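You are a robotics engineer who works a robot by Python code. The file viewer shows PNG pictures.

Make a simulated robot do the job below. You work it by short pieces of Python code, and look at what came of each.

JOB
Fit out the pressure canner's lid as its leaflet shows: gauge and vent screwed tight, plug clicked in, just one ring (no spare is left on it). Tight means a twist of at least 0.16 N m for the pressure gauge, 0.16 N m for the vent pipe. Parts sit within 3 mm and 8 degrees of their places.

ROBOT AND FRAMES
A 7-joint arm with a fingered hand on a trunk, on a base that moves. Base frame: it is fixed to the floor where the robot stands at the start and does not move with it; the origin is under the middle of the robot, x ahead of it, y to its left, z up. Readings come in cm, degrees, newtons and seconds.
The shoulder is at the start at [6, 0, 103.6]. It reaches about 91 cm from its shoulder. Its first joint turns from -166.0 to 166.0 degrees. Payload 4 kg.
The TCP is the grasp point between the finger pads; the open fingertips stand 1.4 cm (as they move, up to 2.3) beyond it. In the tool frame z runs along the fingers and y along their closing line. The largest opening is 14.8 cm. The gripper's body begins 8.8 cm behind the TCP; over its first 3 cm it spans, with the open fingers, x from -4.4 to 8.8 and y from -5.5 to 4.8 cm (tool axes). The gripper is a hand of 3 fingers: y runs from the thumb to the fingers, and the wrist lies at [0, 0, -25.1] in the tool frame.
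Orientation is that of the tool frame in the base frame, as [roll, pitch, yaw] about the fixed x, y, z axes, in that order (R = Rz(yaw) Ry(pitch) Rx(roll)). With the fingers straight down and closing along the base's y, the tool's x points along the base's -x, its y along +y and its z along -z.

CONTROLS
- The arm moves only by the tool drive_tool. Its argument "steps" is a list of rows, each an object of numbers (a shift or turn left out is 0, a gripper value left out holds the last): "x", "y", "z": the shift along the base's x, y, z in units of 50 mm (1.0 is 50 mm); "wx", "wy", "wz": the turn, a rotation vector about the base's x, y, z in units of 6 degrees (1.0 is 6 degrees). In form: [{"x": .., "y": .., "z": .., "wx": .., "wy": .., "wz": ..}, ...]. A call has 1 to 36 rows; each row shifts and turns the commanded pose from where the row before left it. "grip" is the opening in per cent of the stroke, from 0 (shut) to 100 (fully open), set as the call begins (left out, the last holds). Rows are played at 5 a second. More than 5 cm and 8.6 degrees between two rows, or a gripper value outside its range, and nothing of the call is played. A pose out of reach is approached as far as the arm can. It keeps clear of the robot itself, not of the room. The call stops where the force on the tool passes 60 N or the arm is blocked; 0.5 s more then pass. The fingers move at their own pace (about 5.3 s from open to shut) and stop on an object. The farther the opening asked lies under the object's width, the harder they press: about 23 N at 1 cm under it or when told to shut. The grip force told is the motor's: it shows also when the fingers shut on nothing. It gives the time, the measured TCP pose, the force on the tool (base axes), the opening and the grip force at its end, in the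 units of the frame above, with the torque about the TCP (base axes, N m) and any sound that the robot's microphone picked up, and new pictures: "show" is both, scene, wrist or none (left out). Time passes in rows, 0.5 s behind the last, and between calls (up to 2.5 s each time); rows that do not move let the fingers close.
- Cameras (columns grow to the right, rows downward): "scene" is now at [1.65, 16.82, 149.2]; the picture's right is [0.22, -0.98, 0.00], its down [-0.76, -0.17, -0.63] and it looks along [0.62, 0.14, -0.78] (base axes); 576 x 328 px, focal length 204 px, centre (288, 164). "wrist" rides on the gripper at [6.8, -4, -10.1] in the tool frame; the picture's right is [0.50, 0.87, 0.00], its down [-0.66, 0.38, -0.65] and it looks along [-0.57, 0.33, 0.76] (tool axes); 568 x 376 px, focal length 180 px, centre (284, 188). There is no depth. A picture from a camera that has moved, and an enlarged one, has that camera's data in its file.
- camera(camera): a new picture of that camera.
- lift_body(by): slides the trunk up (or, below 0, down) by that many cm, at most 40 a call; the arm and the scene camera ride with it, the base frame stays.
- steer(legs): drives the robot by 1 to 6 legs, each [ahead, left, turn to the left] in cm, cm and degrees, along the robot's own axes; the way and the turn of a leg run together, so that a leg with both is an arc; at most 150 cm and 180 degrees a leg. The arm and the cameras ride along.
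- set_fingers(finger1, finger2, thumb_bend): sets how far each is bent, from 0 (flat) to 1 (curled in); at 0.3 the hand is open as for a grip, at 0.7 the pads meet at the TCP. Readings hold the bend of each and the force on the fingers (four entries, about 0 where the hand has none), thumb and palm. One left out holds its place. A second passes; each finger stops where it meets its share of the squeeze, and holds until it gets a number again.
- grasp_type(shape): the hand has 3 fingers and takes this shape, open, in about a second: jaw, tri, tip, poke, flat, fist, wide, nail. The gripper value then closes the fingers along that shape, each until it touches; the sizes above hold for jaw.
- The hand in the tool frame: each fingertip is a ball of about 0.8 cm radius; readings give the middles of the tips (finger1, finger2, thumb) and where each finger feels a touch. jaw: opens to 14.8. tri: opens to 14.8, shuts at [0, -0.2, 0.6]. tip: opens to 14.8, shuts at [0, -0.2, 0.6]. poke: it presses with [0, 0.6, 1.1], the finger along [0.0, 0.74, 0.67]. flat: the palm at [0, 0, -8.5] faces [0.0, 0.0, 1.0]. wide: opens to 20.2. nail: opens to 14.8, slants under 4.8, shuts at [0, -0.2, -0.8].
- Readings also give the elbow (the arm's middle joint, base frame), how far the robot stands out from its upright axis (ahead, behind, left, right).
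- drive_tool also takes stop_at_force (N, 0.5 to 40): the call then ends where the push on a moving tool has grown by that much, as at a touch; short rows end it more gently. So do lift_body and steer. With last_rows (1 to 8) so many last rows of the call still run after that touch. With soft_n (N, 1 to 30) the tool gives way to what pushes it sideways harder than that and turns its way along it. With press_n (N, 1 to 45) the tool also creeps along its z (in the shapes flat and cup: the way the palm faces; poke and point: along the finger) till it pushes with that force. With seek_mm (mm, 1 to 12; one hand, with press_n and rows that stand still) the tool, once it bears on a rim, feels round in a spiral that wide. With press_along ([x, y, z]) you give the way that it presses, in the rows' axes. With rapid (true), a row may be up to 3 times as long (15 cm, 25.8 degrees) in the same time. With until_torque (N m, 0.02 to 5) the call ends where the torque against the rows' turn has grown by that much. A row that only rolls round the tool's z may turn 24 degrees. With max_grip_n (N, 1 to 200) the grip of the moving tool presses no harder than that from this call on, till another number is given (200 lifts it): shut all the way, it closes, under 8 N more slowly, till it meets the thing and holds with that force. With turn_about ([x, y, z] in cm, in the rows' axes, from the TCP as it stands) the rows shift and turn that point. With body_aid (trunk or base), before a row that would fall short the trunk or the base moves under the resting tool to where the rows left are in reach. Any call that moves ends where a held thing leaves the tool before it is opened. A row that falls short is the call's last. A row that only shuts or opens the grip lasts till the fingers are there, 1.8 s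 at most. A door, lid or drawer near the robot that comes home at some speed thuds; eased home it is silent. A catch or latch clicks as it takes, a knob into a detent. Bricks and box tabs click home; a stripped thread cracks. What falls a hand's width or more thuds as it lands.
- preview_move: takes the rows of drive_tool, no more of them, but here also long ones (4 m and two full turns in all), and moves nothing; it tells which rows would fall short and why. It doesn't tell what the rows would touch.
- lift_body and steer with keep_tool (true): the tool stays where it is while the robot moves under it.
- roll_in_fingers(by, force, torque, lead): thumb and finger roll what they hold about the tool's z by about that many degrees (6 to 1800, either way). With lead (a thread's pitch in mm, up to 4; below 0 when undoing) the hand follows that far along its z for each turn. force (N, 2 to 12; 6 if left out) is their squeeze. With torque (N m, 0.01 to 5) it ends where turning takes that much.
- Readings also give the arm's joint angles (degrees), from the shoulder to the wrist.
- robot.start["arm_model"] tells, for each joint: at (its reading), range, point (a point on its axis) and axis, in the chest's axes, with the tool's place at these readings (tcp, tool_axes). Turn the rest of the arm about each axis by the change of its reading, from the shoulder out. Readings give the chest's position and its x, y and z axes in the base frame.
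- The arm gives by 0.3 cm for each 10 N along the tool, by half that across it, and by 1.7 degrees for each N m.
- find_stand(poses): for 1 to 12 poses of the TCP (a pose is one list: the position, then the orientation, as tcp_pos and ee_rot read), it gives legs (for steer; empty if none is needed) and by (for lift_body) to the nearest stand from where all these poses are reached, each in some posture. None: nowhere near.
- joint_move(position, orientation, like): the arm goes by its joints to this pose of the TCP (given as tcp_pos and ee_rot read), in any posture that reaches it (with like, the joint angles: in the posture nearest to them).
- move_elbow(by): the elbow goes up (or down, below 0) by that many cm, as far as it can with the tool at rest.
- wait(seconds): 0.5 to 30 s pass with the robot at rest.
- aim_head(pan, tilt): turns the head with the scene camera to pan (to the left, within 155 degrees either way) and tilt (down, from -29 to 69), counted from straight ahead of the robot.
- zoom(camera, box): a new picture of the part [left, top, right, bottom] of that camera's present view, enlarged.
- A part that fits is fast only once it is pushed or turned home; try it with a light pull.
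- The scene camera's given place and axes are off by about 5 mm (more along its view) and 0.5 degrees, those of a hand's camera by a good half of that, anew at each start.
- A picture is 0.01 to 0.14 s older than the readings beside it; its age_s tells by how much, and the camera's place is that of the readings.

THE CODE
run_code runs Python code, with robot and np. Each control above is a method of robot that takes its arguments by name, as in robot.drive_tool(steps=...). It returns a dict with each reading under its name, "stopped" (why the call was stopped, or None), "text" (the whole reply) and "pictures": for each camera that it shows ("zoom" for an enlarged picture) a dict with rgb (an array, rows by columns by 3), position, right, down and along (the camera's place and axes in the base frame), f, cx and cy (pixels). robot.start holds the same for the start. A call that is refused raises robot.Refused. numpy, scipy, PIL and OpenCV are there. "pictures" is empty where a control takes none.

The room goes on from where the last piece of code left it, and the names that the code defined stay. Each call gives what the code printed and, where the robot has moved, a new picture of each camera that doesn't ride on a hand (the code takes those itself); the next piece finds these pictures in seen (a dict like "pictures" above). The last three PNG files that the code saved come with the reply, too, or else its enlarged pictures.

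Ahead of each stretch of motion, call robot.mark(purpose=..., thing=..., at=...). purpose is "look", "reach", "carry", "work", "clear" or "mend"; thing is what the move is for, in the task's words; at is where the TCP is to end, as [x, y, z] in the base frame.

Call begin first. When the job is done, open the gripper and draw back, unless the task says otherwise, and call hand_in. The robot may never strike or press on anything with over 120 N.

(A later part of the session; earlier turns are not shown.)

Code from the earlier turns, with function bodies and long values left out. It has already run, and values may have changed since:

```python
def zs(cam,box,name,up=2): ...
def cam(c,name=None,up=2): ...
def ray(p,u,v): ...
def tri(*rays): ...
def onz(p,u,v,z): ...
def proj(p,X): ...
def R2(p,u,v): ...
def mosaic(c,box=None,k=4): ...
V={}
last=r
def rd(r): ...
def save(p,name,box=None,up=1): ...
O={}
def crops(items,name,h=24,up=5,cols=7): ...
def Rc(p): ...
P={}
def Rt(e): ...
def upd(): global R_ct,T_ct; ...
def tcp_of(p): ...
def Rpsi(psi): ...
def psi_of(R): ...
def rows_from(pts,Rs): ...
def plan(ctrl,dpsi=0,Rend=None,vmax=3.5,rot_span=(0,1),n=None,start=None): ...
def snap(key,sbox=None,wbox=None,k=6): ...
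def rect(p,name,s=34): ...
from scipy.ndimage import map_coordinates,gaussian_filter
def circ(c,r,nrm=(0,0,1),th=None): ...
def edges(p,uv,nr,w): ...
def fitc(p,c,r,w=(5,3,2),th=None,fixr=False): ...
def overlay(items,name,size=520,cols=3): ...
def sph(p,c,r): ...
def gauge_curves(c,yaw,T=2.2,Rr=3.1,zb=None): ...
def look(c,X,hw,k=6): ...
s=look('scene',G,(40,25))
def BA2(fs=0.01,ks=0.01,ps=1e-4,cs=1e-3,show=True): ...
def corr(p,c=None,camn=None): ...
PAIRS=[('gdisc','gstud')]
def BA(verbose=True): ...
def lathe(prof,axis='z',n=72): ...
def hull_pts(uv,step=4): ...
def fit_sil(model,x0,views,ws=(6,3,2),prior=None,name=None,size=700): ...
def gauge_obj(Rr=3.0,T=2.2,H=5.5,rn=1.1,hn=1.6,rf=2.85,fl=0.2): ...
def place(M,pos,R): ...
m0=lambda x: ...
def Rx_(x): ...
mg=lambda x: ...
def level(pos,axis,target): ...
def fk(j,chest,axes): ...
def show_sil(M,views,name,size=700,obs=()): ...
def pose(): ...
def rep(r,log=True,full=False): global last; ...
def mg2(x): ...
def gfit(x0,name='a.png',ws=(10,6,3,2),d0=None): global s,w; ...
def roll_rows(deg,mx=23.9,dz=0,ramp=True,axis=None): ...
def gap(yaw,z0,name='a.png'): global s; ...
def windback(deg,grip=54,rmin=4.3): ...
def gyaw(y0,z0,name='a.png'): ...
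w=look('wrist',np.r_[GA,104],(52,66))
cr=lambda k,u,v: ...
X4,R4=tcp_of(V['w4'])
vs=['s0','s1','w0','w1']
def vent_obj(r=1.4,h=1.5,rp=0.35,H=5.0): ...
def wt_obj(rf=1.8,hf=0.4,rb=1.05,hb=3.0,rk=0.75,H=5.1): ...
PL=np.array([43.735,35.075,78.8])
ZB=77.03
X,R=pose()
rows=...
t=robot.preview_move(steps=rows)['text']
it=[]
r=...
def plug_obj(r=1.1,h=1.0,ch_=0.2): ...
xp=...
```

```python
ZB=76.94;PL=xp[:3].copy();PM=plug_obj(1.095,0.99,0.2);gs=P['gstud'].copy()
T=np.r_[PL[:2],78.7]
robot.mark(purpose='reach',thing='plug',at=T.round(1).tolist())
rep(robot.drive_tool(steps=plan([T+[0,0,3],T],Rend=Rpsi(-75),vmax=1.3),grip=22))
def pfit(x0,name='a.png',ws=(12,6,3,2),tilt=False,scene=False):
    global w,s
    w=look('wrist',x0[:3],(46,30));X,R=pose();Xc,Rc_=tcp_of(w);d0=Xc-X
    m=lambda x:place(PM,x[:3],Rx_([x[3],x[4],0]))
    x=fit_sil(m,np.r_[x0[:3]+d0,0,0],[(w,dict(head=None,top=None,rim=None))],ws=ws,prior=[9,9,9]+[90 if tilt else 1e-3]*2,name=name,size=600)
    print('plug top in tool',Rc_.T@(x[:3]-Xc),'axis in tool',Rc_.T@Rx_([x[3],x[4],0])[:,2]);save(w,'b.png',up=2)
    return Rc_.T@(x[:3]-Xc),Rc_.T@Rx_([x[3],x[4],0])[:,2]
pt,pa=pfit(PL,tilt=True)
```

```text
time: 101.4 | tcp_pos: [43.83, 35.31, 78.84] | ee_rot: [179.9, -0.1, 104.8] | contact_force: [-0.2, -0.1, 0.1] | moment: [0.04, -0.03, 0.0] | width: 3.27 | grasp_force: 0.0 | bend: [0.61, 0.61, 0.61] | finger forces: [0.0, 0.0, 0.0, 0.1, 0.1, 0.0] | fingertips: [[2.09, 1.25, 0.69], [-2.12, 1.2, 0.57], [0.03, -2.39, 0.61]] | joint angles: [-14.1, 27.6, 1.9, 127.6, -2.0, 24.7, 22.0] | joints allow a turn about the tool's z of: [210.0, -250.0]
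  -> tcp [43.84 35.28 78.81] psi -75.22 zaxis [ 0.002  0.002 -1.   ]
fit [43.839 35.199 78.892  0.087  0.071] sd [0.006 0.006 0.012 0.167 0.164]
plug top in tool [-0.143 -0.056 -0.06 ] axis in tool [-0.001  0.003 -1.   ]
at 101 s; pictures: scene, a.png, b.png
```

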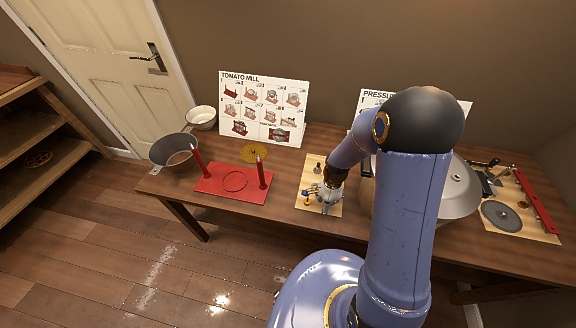

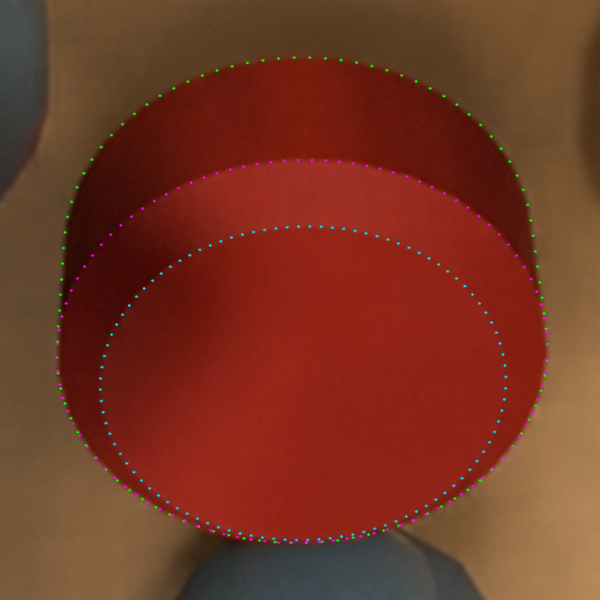

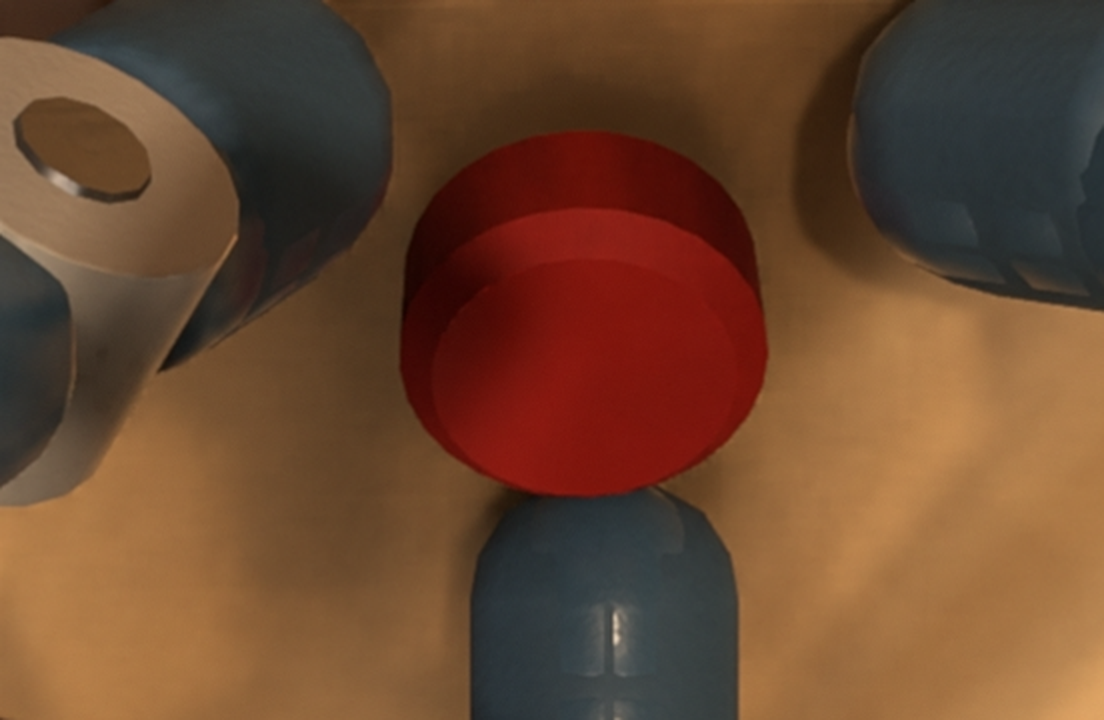

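```python
X,R=pose();d=R@np.array([pt[0],pt[1],0])
rows=[dict(x=d[0]/5,y=d[1]/5)]+[{}]*5
rep(robot.drive_tool(steps=rows,grip=0,max_grip_n=6))
pt,pa=pfit(PL,tilt=True)
```

```text
time: 102.9 | tcp_pos: [43.79, 35.13, 78.74] | ee_rot: [179.9, -0.1, 104.8] | contact_force: [-0.5, 0.3, 0.2] | mean force: [-0.08, 0.49, 0.2] | moment: [0.02, -0.01, -0.01] | width: 1.97 | grasp_force: 5.6 | bend: [0.66, 0.65, 0.64] | finger forces: [5.1, 5.1, 0.1, 0.0, 5.1, 0.1] | fingertips: [[1.27, 0.79, 0.56], [-1.54, 0.88, 0.52], [-0.01, -1.67, 0.51]] | touch: [[0.77, 0.49, 0.69], [-1.09, 0.51, 0.48], [0.06, -1.12, 0.56]] | joint angles: [-14.0, 27.5, 1.9, 127.8, -2.0, 24.6, 21.9] | joints allow a turn about the tool's z of: [210.0, -250.0]
  -> tcp [43.8  35.16 78.75] psi -75.18 zaxis [ 0.002  0.002 -1.   ]
fit [ 43.879  35.095  78.397  -9.76  -13.386] sd [0.015 0.016 0.029 0.728 0.62 ]
plug top in tool [-0.202  0.024  0.291] axis in tool [ 0.223 -0.177 -0.959]
at 103 s; pictures: scene, a.png, b.png
```

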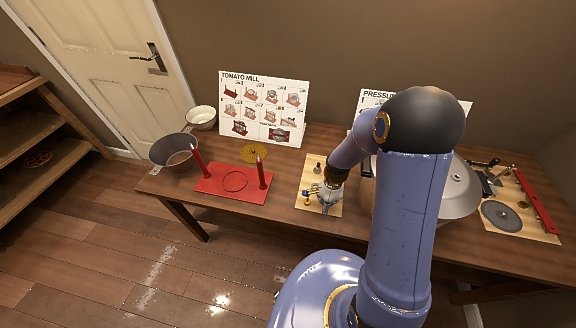

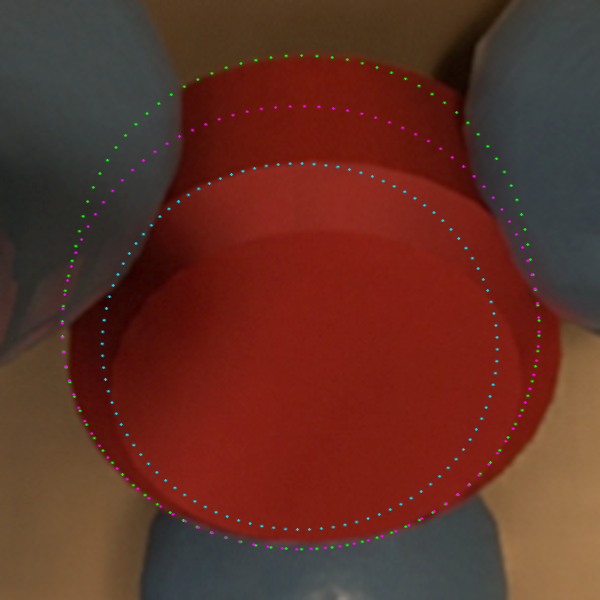

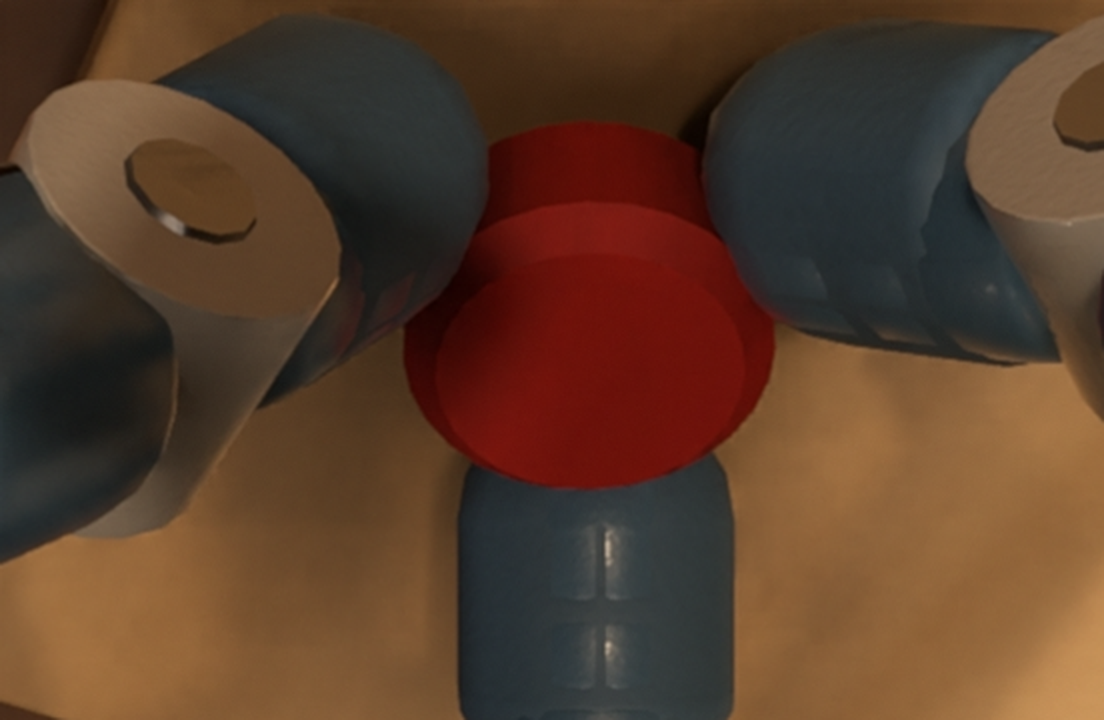

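```python
def edges(p,uv,nr,w,thr=0.25):
    lo=np.maximum(uv.min(0)-w-8,0).astype(int);hi=(uv.max(0)+w+8).astype(int)
    img=gaussian_filter(p['rgb'][lo[1]:hi[1],lo[0]:hi[0]].astype(float),(0.8,0.8,0))
    s=np.arange(-w,w+.01,0.25);q=uv[:,None]+s[None,:,None]*nr[:,None]-lo-0.5
    prof=np.stack([map_coordinates(img[...,c],[q[...,1],q[...,0]],order=3,mode='nearest') for c in range(3)],-1)
    g=np.linalg.norm(np.gradient(prof,axis=1),axis=-1);i=g.argmax(1)
    ok=(i>0)&(i<len(s)-1)&(g.max(1)>thr)
    return (uv+s[i][:,None]*nr),ok
def infit(M,pcs,t0,a0=(0,0,-1),hw=(46,30),name='a.png',ws=(6,4,2),tilt=True,off=(0,0,0),w_=None):
    global w
    X,R=pose();w=w_ or look('wrist',X+R@(np.array(t0)+off),hw);Xc,Rc_=tcp_of(w);a=Rc_@a0
    m=lambda x:place(M,x[:3],Rx_([x[3],x[4],0]))
    x=fit_sil(m,np.r_[Xc+Rc_@t0,np.degrees([-a[1],a[0]])],[(w,pcs)],ws=ws,prior=[9,9,9]+[90 if tilt else 1e-3]*2,name=name,size=700)
    t,a=Rc_.T@(x[:3]-Xc),Rc_.T@Rx_([x[3],x[4],0])[:,2];print('in tool',t,'axis',a);return t,a
PP=dict(head=(245,295,0,180),top=None,rim=(235,305))
pt,pa=infit(PM,PP,[-0.07,-0.06,-0.12],name=None)
SK=P['sock'].copy();X,R=pose()
T=SK+[0,0,2.0+1.8]-Rpsi(-50)@pt
rows=plan([[X[0],X[1],100],[X[0]+1,X[1]-4,112],[52,14,110],[T[0],T[1],110],T],dpsi=25,Rend=Rpsi(-50),rot_span=(0.3,0.9),vmax=3.5)
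print(plan.pts.round(1));t=robot.preview_move(steps=rows)['text'];print(t)
```

```text
fit [43.807 35.248 78.888  0.636  0.877] sd [0.011 0.01  0.019 0.24  0.232]
in tool [-0.035 -0.004 -0.2  ] axis [-0.013  0.015 -1.   ]
[[ 43.8  35.2  78.7]
 [ 43.8  35.2  79. ]
 [ 43.8  35.2  79.9]
 [ 43.8  35.1  81.4]
 [ 43.8  35.1  83.4]
 [ 43.9  34.9  86. ]
 [ 44.   34.6  89.2]
 [ 44.2  34.   92.5]
 [ 44.5  33.2  95.7]
 [ 45.   31.9  98.8]
 [ 45.6  30.3 101.6]
 [ 46.6  28.2 104. ]
 [ 47.7  25.7 106. ]
 [ 49.   22.9 107.4]
 [ 50.4  20.1 108.3]
 [ 52.   17.1 108.8]
 [ 53.6  14.2 109. ]
 [ 55.3  11.3 108.9]
 [ 56.9   8.6 108.3]
 [ 58.3   6.6 107.5]
 [ 59.2   5.2 106.4]
 [ 59.7   4.5 105.2]
 [ 59.9   4.4 104.4]
 [ 59.9   4.3 104.1]]
every row is in reach
fingertips at the last pose, as now bent (base frame): [[59.6, 5.8, 103.6], [61.5, 3.7, 103.7], [58.5, 3.2, 103.7]]
at 103 s; pictures: scene, 471_zoom.png
```

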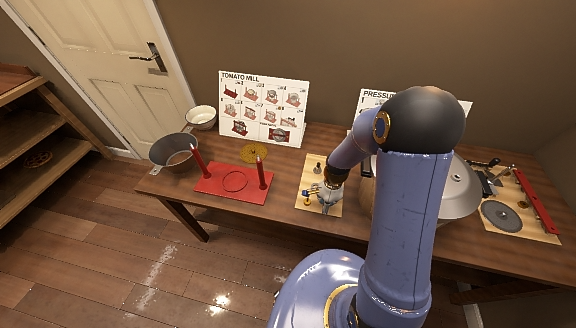

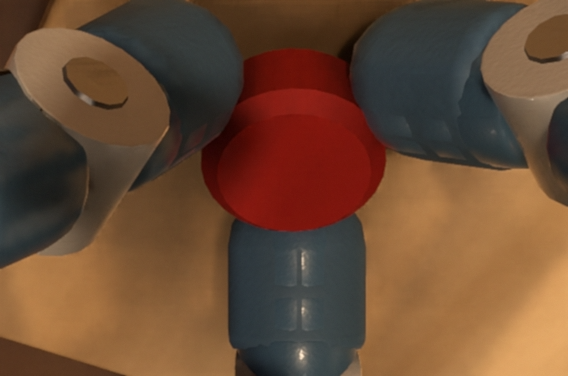

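```python
robot.mark(purpose='carry',thing='plug',at=T.round(1).tolist())
rep(robot.drive_tool(steps=rows,max_grip_n=9));print(T)
V['w7']=mosaic('wrist',[240,110,350,200],6);V['w7']['read']=rd(last)
pt,pa=infit(PM,PP,pt,pa,w_=V['w7'])
V['s7']=look('scene',SK+[0,0,2],(45,26))
save(V['w7'],'b.png',up=1.5);save(V['s7'],'c.png',up=2)
```

```text
time: 107.8 | tcp_pos: [60.04, 4.22, 104.15] | ee_rot: [-179.9, 0.2, 129.9] | contact_force: [0.2, -0.4, 0.1] | moment: [0.01, 0.03, -0.01] | width: 1.92 | grasp_force: 8.5 | bend: [0.66, 0.65, 0.65] | finger forces: [7.1, 7.5, 0.0, 0.1, 8.2, 0.1] | fingertips: [[1.27, 0.79, 0.56], [-1.54, 0.82, 0.48], [-0.01, -1.67, 0.51]] | touch: [[0.85, 0.52, 0.57], [-1.09, 0.55, 0.48], [-0.07, -1.05, 0.51]] | joint angles: [18.4, 19.7, -17.8, 86.3, 5.9, 74.9, -57.5] | joints allow a turn about the tool's z of: [270.0, -120.0]
  -> tcp [ 59.99   4.33 104.09] psi -50.12 zaxis [ 0.    -0.003 -1.   ]
[ 59.868   4.343 104.07 ]
fit [ 59.877   4.353 104.178   0.192  -0.121] sd [0.014 0.005 0.019 0.295 0.226]
in tool [-0.049 -0.01  -0.186] axis [-0.003 -0.006 -1.   ]
at 108 s; pictures: scene, a.png, b.png, c.png
```

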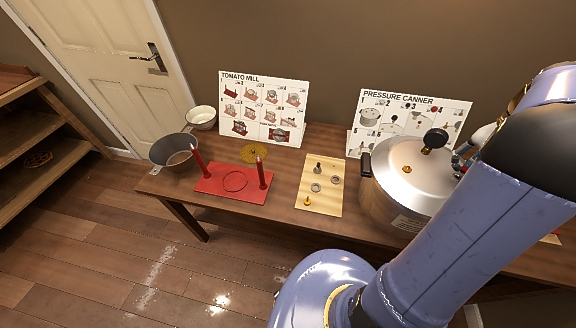

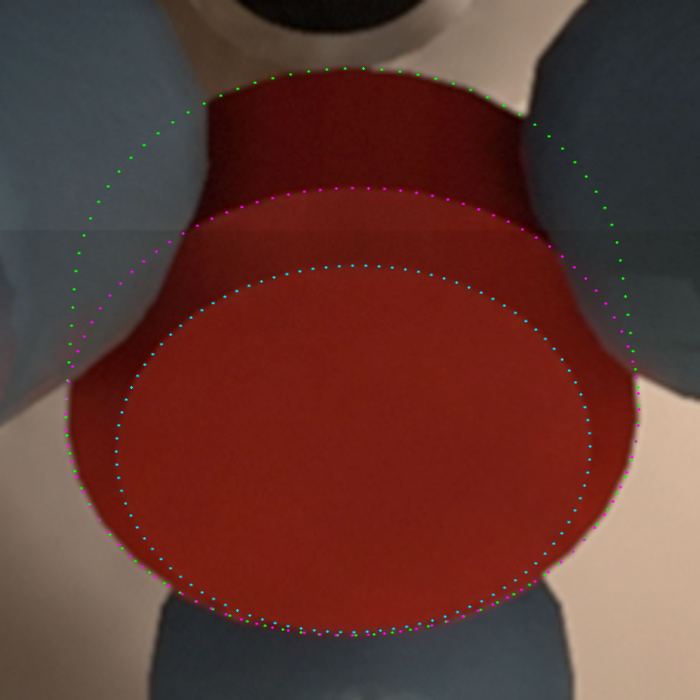

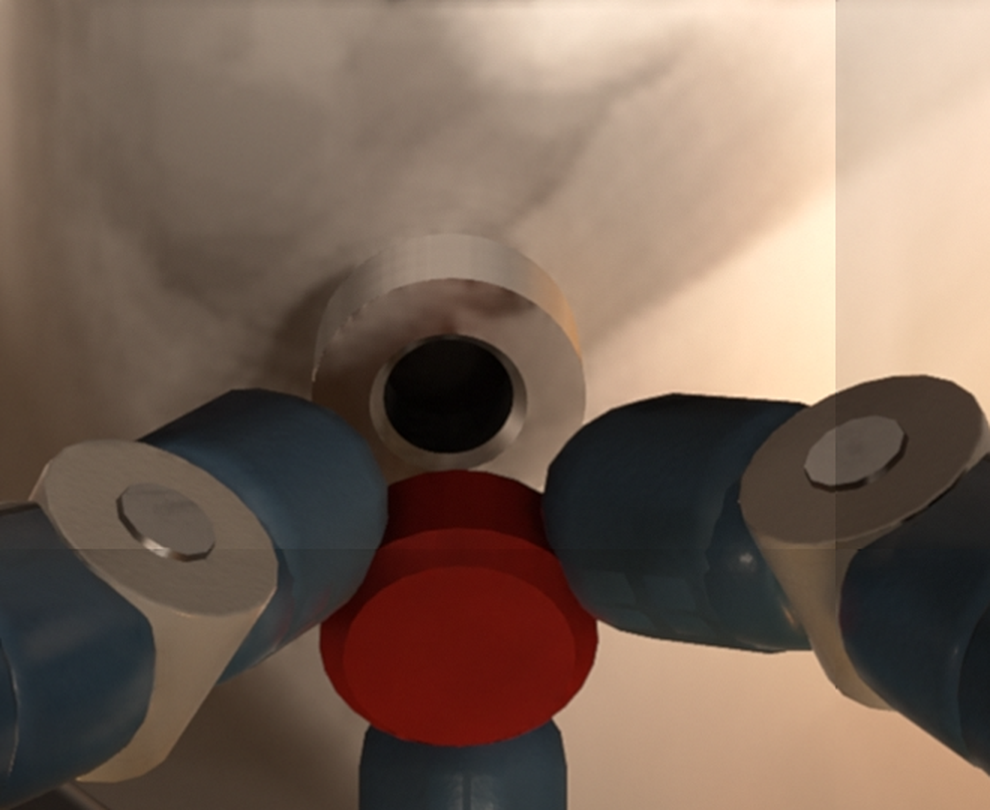

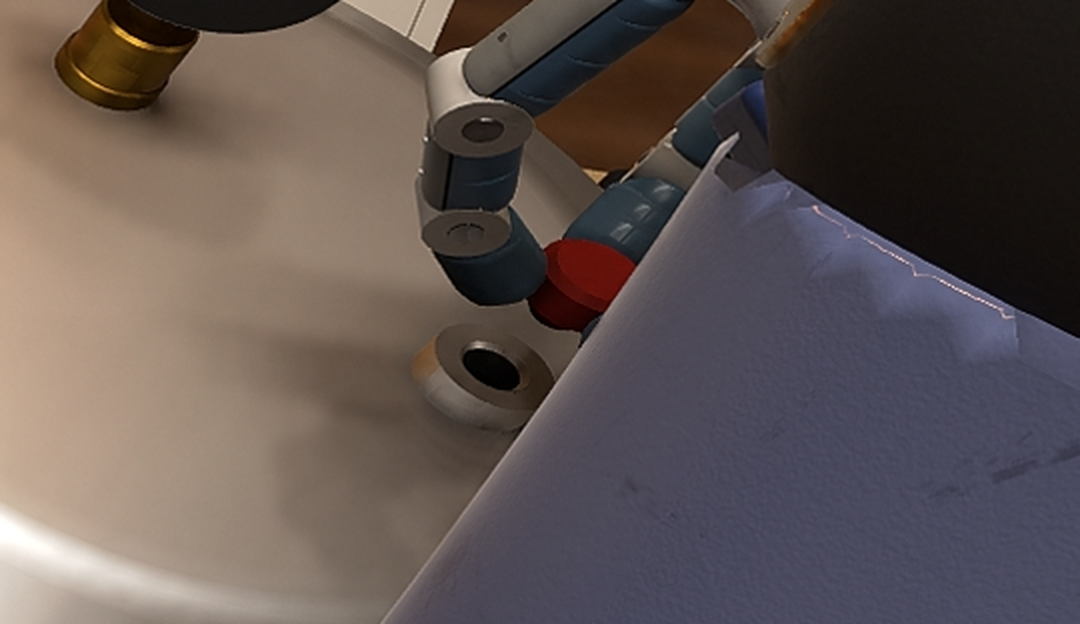

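```python
SM=dict(out=lathe([(1.3,0)]),ch=lathe([(0.74,0)]),bore=lathe([(0.615,-0.12)]))
xs=fit_sil(lambda x:place(SM,x[:3],np.eye(3)),SK,[(V['w7'],dict(out=(190,380),ch=None,bore=None))],ws=(8,4,2),prior=[9,9,0.08],name='a.png',size=600)
Xc,Rc_=tcp_of(V['w7']);stem=Xc+Rc_@(pt-1.8*pa);print('socket - stem',xs-stem)
xs2=fit_sil(lambda x:{**place(SM,x[:3],np.eye(3)),**place(PM,x[3:],np.eye(3))},np.r_[SK,59.9,4.33,104.26],[(V['s7'],dict(out=(60,330),ch=None,head=(80,310),top=(80,310),rim=(80,200)))],ws=(4,3,2),prior=[9,9,0.001]*2,name='b.png',size=600)
```

```text
fit [ 59.817   4.366 100.463] sd [0.013 0.004 0.023]
socket - stem [-0.064  0.006 -1.915]
fit [ 59.897   4.303 100.471  59.894   4.329 104.26 ] sd [0.008 0.007 0.001 0.008 0.01  0.001]
at 108 s; pictures: a.png, b.png
```

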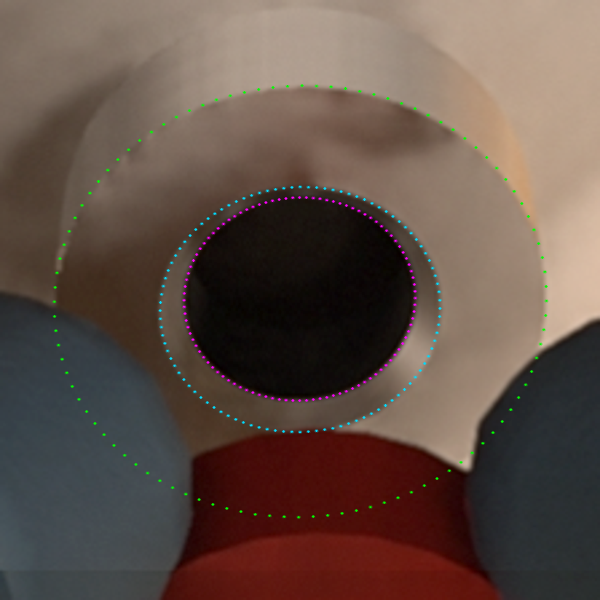

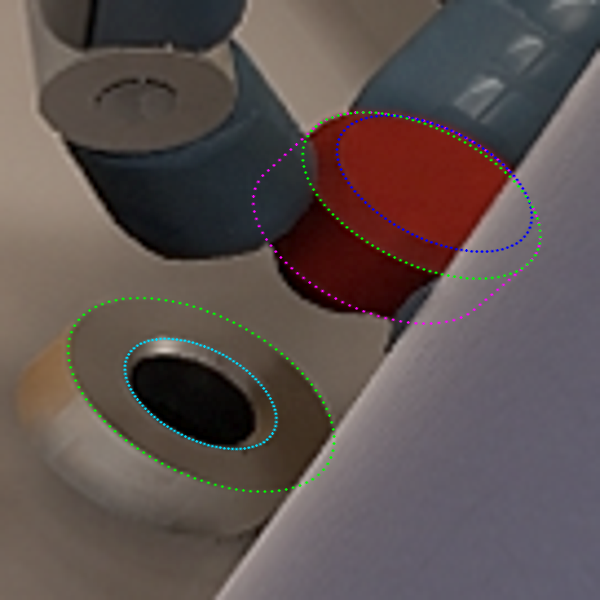

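```python
robot.mark(purpose='work',thing='plug',at=[59.9,4.3,101.3])
rows=[dict(x=-0.03/5,z=-0.3/5),dict(x=-0.02/5,z=-0.5/5),dict(z=-0.5/5),dict(z=-0.35/5)]+[dict(z=-0.18/5)]*7
rep(robot.drive_tool(steps=rows,stop_at_force=5,max_grip_n=12))
pt,pa=infit(PM,PP,pt,pa)
X,R=pose();print('plug top',X+R@pt,'home at',SK[2]+1.0)
s=look('scene',SK+[0,0,1],(25,16));save(w,'b.png',up=1.5);save(s,'c.png',up=3)
```

```text
time: 110.2 | tcp_pos: [59.86, 4.31, 101.87] | ee_rot: [-180.0, 0.3, 130.5] | contact_force: [1.9, 1.1, 1.7] | moment: [0.02, -0.03, -0.01] | width: 1.86 | grasp_force: 11.9 | bend: [0.67, 0.65, 0.65] | finger forces: [9.7, 12.2, 0.0, 0.1, 10.5, 0.0] | fingertips: [[1.36, 0.77, 0.54], [-1.53, 0.93, 0.63], [0.05, -1.63, 0.45]] | touch: [[0.82, 0.5, 0.66], [-1.07, 0.57, 0.58], [-0.1, -1.06, 0.51]] | joint angles: [18.6, 20.0, -17.5, 89.8, 6.1, 71.0, -58.3] | joints allow a turn about the tool's z of: [270.0, -120.0] | stopped in row 9: the force on the tool changed by as much as was asked; the commanded pose now lies on the row's line, as far along as the tool got
  -> tcp [ 59.78   4.32 101.84] psi -49.51 zaxis [ 0.003 -0.003 -1.   ]
fit [ 59.687   4.316 101.933   1.011  -0.798] sd [0.015 0.005 0.021 0.294 0.224]
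in tool [-0.07  0.04 -0.22] axis [-0.009 -0.021 -1.   ]
plug top [ 59.853   4.296 102.058] home at 101.47058756262304
at 110 s; pictures: scene, a.png, b.png, c.png
```

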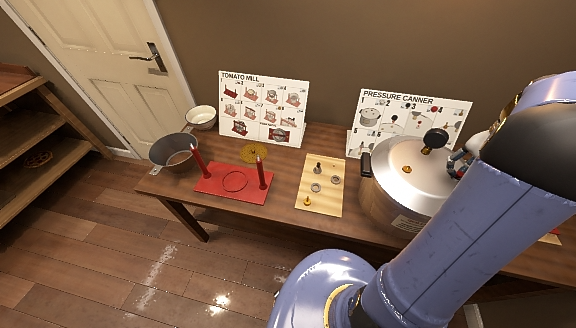

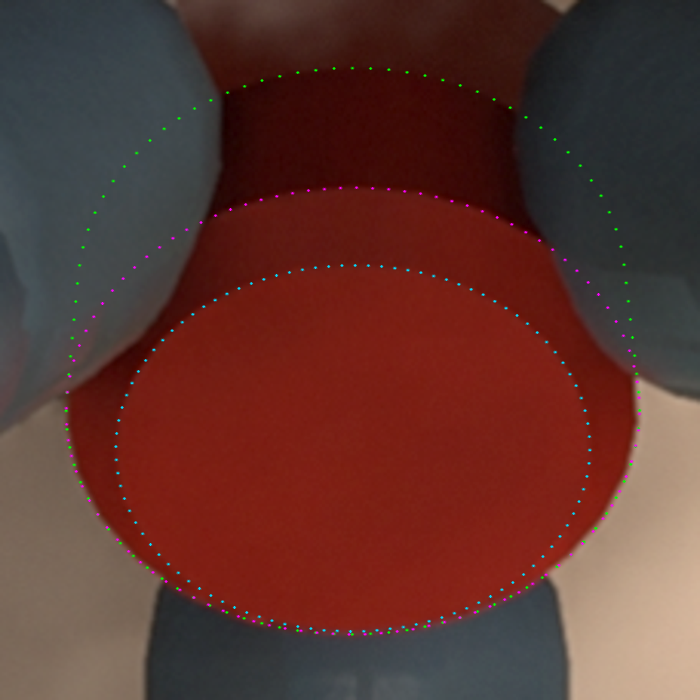

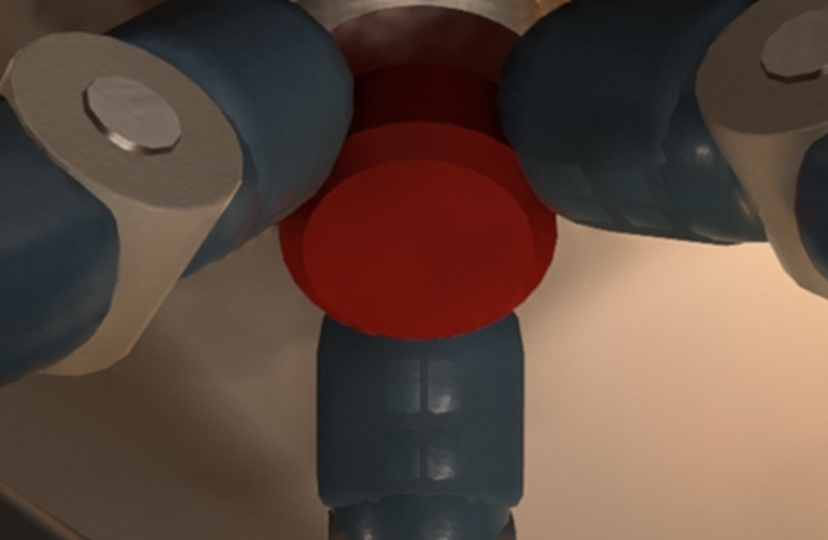

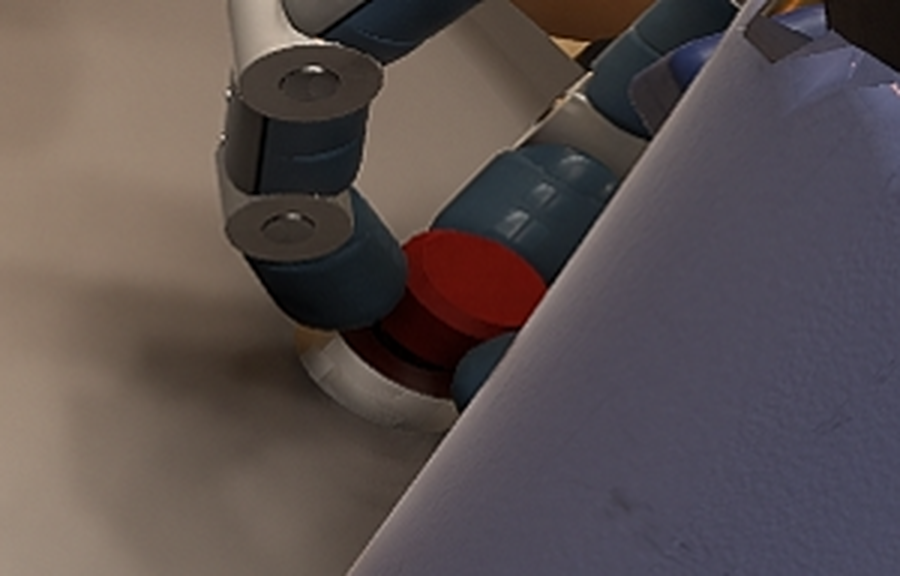

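```python
rows=[dict(x=0.06/5,y=0.03/5,z=-0.05/5)]+[dict(z=-0.12/5)]*8
rep(robot.drive_tool(steps=rows,stop_at_force=14))
pt,pa=infit(PM,PP,pt,pa,ws=(10,6,3,2))
X,R=pose();print('plug top',X+R@pt,'home at',SK[2]+1.0)
s=look('scene',SK+[0,0,1],(25,16));save(w,'b.png',up=1.5);save(s,'c.png',up=3)
```

```text
time: 113.0 | tcp_pos: [59.84, 4.21, 101.6] | ee_rot: [179.8, 0.5, 130.5] | contact_force: [0.1, 0.9, 3.0] | moment: [-0.01, -0.02, -0.02] | width: 1.86 | grasp_force: 11.8 | bend: [0.67, 0.66, 0.65] | finger forces: [10.0, 11.4, 0.0, 0.1, 12.2, 0.0] | fingertips: [[1.42, 0.72, 0.55], [-1.52, 0.78, 0.55], [0.05, -1.63, 0.45]] | touch: [[0.8, 0.45, 0.56], [-1.11, 0.53, 0.5], [-0.02, -1.15, 0.53]] | joint angles: [18.6, 20.0, -17.4, 90.3, 6.1, 70.2, -58.2] | joints allow a turn about the tool's z of: [270.0, -120.0] | stopped in row 9: the force on the tool changed by as much as was asked; the commanded pose now lies on the row's line, as far along as the tool got
  -> tcp [ 59.83   4.31 101.61] psi -49.56 zaxis [ 0.008 -0.005 -1.   ]
fit [ 59.734   4.321 101.81    0.261  -2.112] sd [0.015 0.005 0.02  0.287 0.249]
in tool [-0.053 -0.018 -0.232] axis [ 0.012 -0.029 -1.   ]
plug top [ 59.849   4.255 101.837] home at 101.47058756262304
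at 113 s; pictures: scene, a.png, b.png, c.png
```

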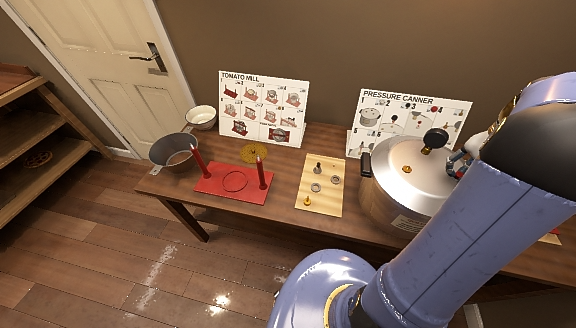

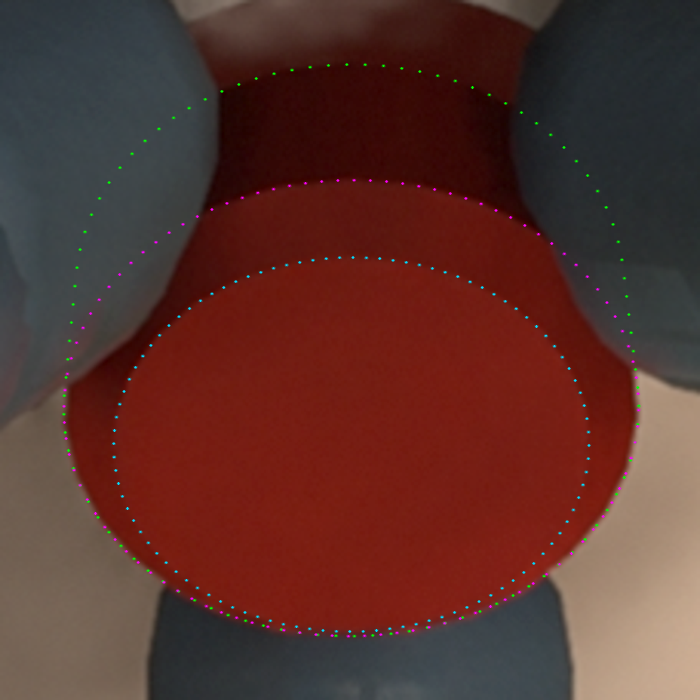

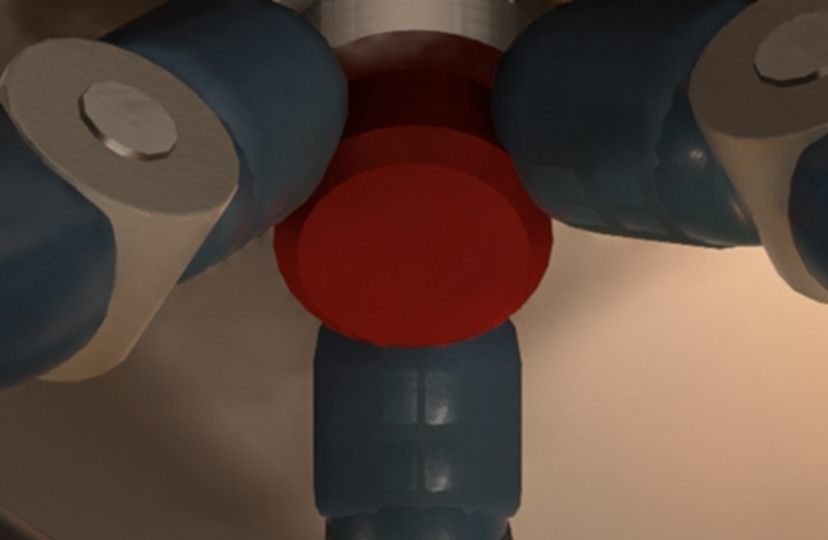

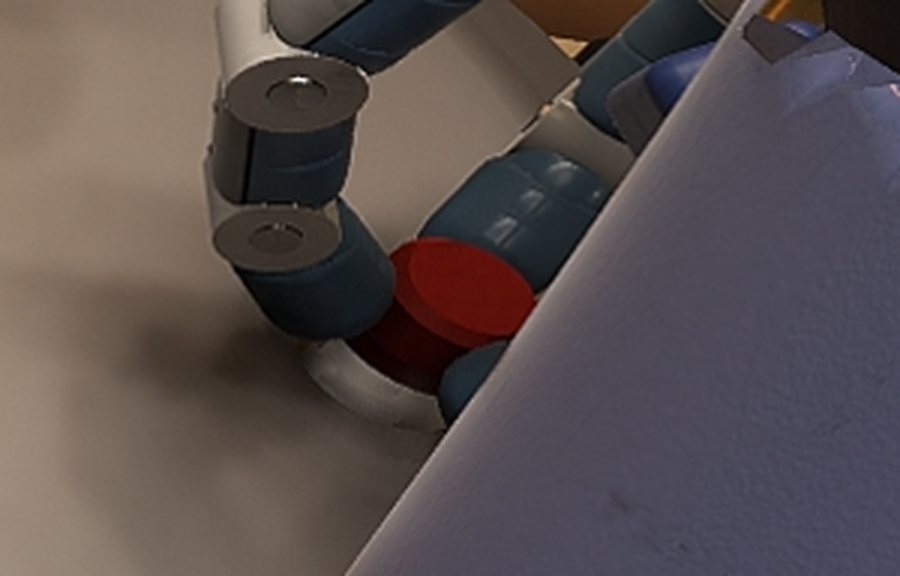

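```python
r=robot.drive_tool(steps=[{},{},dict(z=0.22/5),dict(z=0.22/5)],grip=18);rep(r)
pt,pa=infit(PM,PP,pt+[0,0,0.38],pa,ws=(14,8,4,2))
save(w,'b.png',up=1.5)
```

```text
time: 114.9 | tcp_pos: [59.85, 4.21, 102.05] | ee_rot: [179.9, 0.4, 130.5] | contact_force: [0.0, 0.1, -0.9] | moment: [-0.01, 0.0, 0.04] | width: 2.71 | grasp_force: 0.1 | bend: [0.63, 0.63, 0.63] | finger forces: [0.0, 0.1, 0.0, 0.0, 0.1, 0.0] | fingertips: [[1.78, 1.03, 0.61], [-1.93, 1.03, 0.48], [-0.01, -2.11, 0.57]] | joint angles: [18.7, 19.9, -17.5, 89.7, 6.0, 70.9, -58.2] | joints allow a turn about the tool's z of: [270.0, -120.0]
  -> tcp [ 59.85   4.23 102.03] psi -49.52 zaxis [ 0.006 -0.004 -1.   ]
fit [ 59.762   4.385 101.872   0.33   -2.04 ] sd [0.013 0.004 0.018 0.264 0.224]
in tool [0.029 0.007 0.128] axis [ 0.013 -0.028 -1.   ]
at 115 s; pictures: scene, a.png, b.png
```

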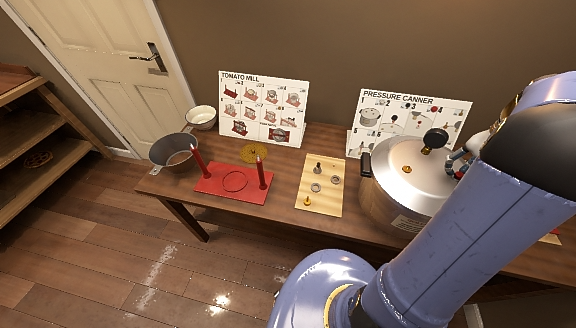

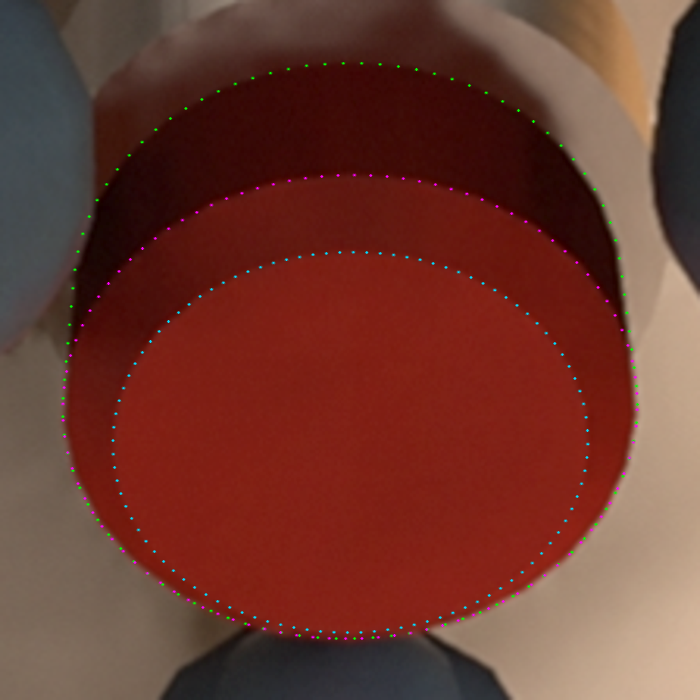

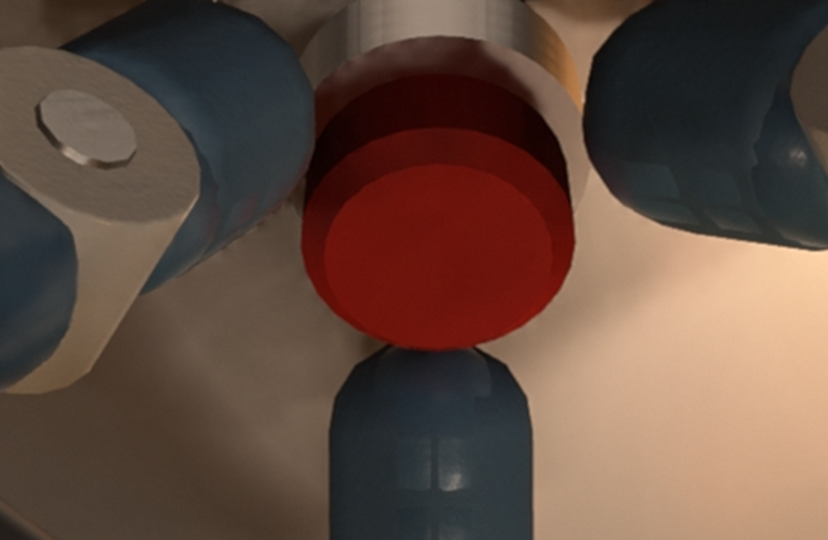

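```python
r=robot.drive_tool(steps=[dict(y=0.03/5)]+[{}]*4,grip=0,max_grip_n=14);rep(r)
assert min(r['finger forces'][0],r['finger forces'][1],r['finger forces'][4])>6
rep(robot.drive_tool(steps=[dict(z=-0.15/5)]*10,stop_at_force=22))
pt,pa=infit(PM,PP,pt,pa,ws=(14,8,4,2))
X,R=pose();print('plug top',X+R@pt,'home at',SK[2]+1.0)
s=look('scene',SK+[0,0,1],(25,16));save(w,'b.png',up=1.5);save(s,'c.png',up=3)
```

```text
time: 116.7 | tcp_pos: [59.95, 4.32, 102.0] | ee_rot: [179.9, 0.4, 130.5] | contact_force: [-1.5, 0.9, 0.1] | mean force: [-0.58, 0.89, -0.13] | moment: [0.01, 0.01, 0.02] | width: 1.9 | grasp_force: 14.3 | bend: [0.66, 0.66, 0.65] | finger forces: [12.0, 11.3, 0.0, 0.1, 11.8, 0.0] | fingertips: [[1.22, 0.75, 0.45], [-1.36, 0.87, 0.5], [-0.03, -1.73, 0.48]] | touch: [[0.92, 0.53, 0.59], [-1.0, 0.47, 0.55], [-0.01, -1.09, 0.49]] | joint angles: [18.7, 20.0, -17.5, 89.8, 6.1, 70.8, -58.2] | joints allow a turn about the tool's z of: [270.0, -120.0]
  -> tcp [ 59.88   4.27 101.91] psi -49.52 zaxis [ 0.006 -0.004 -1.   ]
time: 119.3 | tcp_pos: [59.9, 4.29, 101.59] | ee_rot: [179.7, 0.7, 130.4] | contact_force: [0.1, -0.2, 3.1] | moment: [-0.02, 0.0, 0.0] | width: 2.06 | grasp_force: 14.2 | bend: [0.67, 0.66, 0.65] | finger forces: [12.4, 12.4, 0.0, 0.0, 12.9, 0.1] | fingertips: [[1.22, 0.83, 0.55], [-1.57, 0.77, 0.36], [-0.03, -1.73, 0.48]] | touch: [[0.77, 0.52, 0.53], [-1.14, 0.5, 0.44], [-0.11, -1.1, 0.54]] | joint angles: [18.6, 19.8, -17.3, 90.7, 6.0, 69.7, -58.1] | joints allow a turn about the tool's z of: [270.0, -120.0] | heard: snap | stopped in row 10: the force on the tool changed by as much as was asked; the commanded pose now lies on the row's line, as far along as the tool got
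  -> tcp [ 59.85   4.33 101.6 ] psi -49.59 zaxis [ 0.012 -0.007 -1.   ]
fit [ 59.763   4.321 101.737   0.304  -2.901] sd [0.014 0.005 0.019 0.3   0.259]
in tool [-0.051 -0.015 -0.023] axis [ 0.015 -0.037 -0.999]
plug top [ 59.874   4.285 101.628] home at 101.47058756262304
at 119 s; pictures: scene, a.png, b.png, c.png
```

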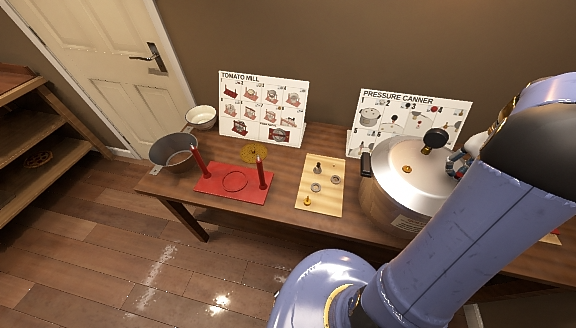

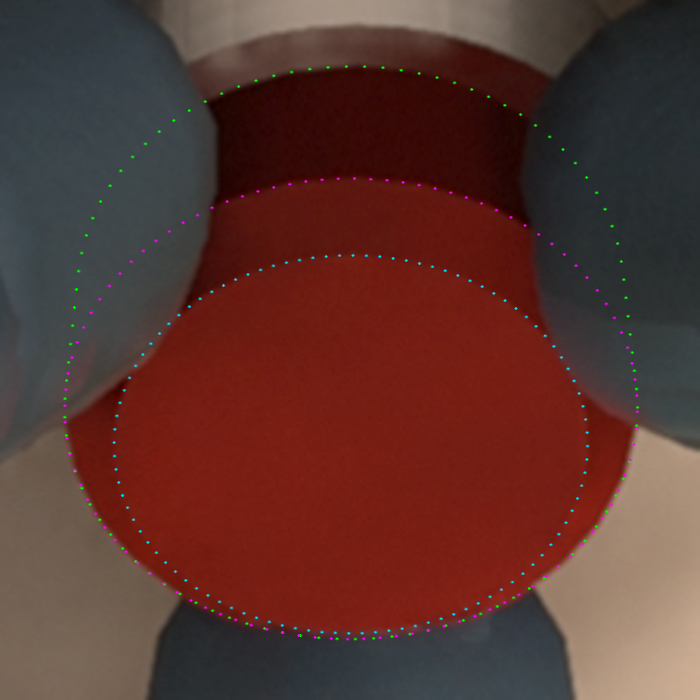

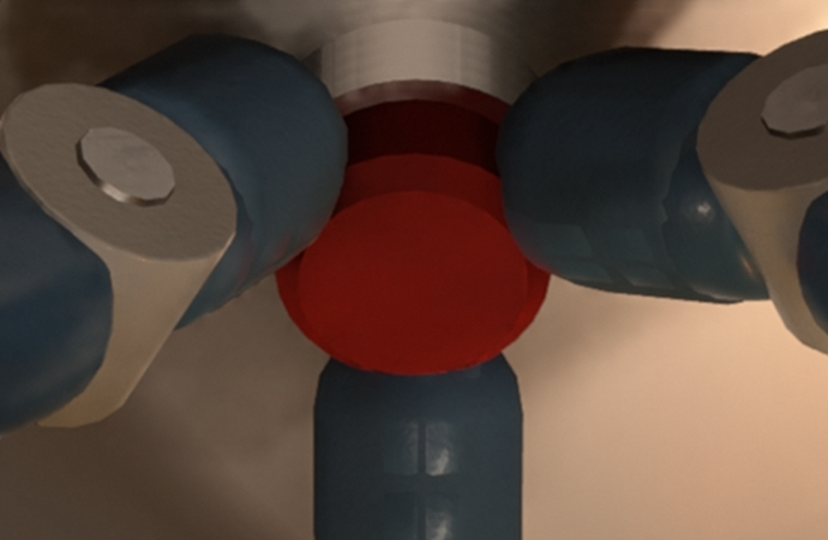

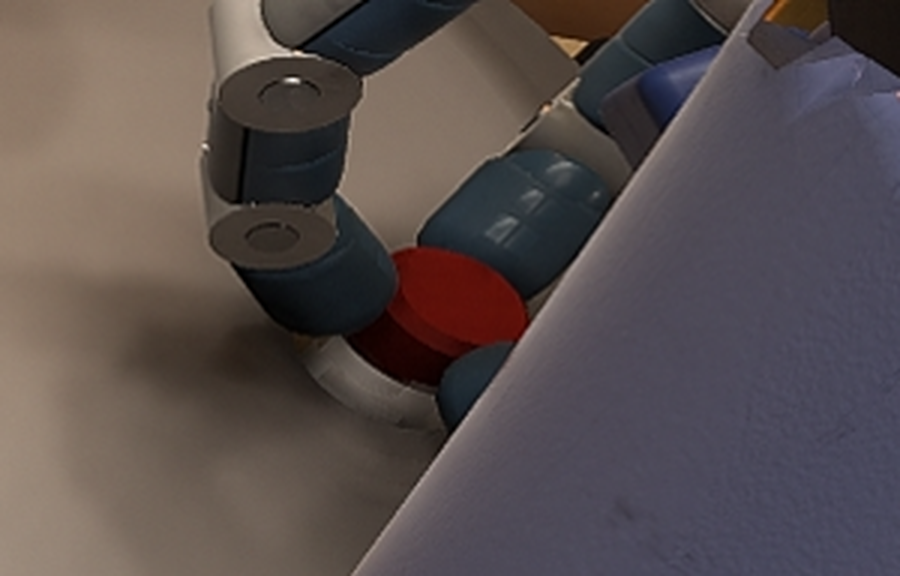

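```python
robot.mark(purpose='work',thing='plug',at=[59.9,4.3,101.7])
rep(robot.drive_tool(steps=[dict(z=0.09/5)]*3+[{}]*3))
pt,pa=infit(PM,PP,pt,pa,ws=(8,4,2))
X,R=pose();print('plug top',X+R@pt)
```

```text
time: 121.0 | tcp_pos: [59.91, 4.31, 101.56] | ee_rot: [-179.8, 0.2, 130.5] | contact_force: [1.8, 1.6, -0.2] | mean force: [1.75, 1.22, 0.05] | moment: [-0.01, -0.03, 0.01] | width: 1.98 | grasp_force: 12.7 | bend: [0.67, 0.65, 0.65] | finger forces: [9.1, 9.4, 0.0, 0.0, 7.8, 0.0] | fingertips: [[1.22, 0.83, 0.55], [-1.47, 0.96, 0.49], [-0.03, -1.73, 0.48]] | touch: [[0.79, 0.59, 0.47], [-1.16, 0.45, 0.44], [-0.1, -1.09, 0.48]] | joint angles: [18.7, 20.1, -17.3, 90.0, 6.0, 70.7, -58.2] | joints allow a turn about the tool's z of: [270.0, -120.0]
  -> tcp [ 59.84   4.31 101.63] psi -49.55 zaxis [ 0.001 -0.004 -1.   ]
fit [ 59.845   4.236 101.584   0.476  -2.773] sd [0.014 0.005 0.019 0.311 0.271]
in tool [-0.063  0.024  0.05 ] axis [ 0.021 -0.043 -0.999]
plug top [ 59.902   4.276 101.581]
at 121 s; pictures: scene, a.png
```

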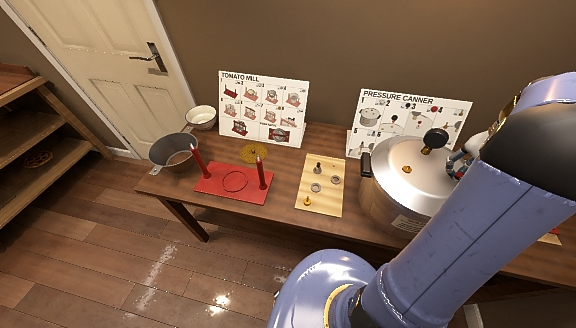

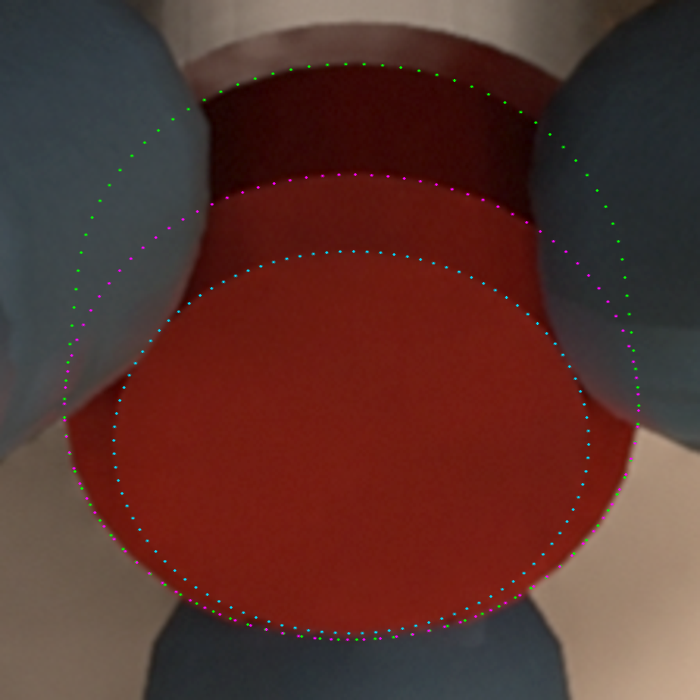

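```python
rep(robot.drive_tool(steps=[dict(z=0.08/5)]*3+[{}]*3))
pt,pa=infit(PM,PP,pt,pa,ws=(8,4,2))
X,R=pose();print('plug top',X+R@pt)
```

```text
time: 122.3 | tcp_pos: [59.84, 4.39, 101.75] | ee_rot: [-179.8, 0.1, 130.5] | contact_force: [1.6, 1.2, -1.2] | mean force: [1.34, 1.66, -0.13] | moment: [0.02, -0.06, 0.03] | width: 1.9 | grasp_force: 9.6 | bend: [0.66, 0.65, 0.65] | finger forces: [8.1, 7.9, 0.0, 0.1, 7.1, 0.1] | fingertips: [[1.3, 0.87, 0.62], [-1.46, 0.8, 0.5], [-0.01, -1.75, 0.49]] | touch: [[0.81, 0.52, 0.56], [-1.07, 0.52, 0.59], [-0.13, -1.08, 0.49]] | joint angles: [18.8, 20.1, -17.3, 89.8, 6.0, 70.9, -58.2] | joints allow a turn about the tool's z of: [270.0, -120.0]
  -> tcp [ 59.84   4.33 101.75] psi -49.56 zaxis [-0.    -0.003 -1.   ]
fit [ 59.888   4.331 101.562   0.833  -2.728] sd [0.015 0.005 0.021 0.351 0.263]
in tool [-0.053 -0.009  0.132] axis [ 0.017 -0.047 -0.999]
plug top [ 59.872   4.282 101.616]
at 122 s; pictures: scene, a.png
```

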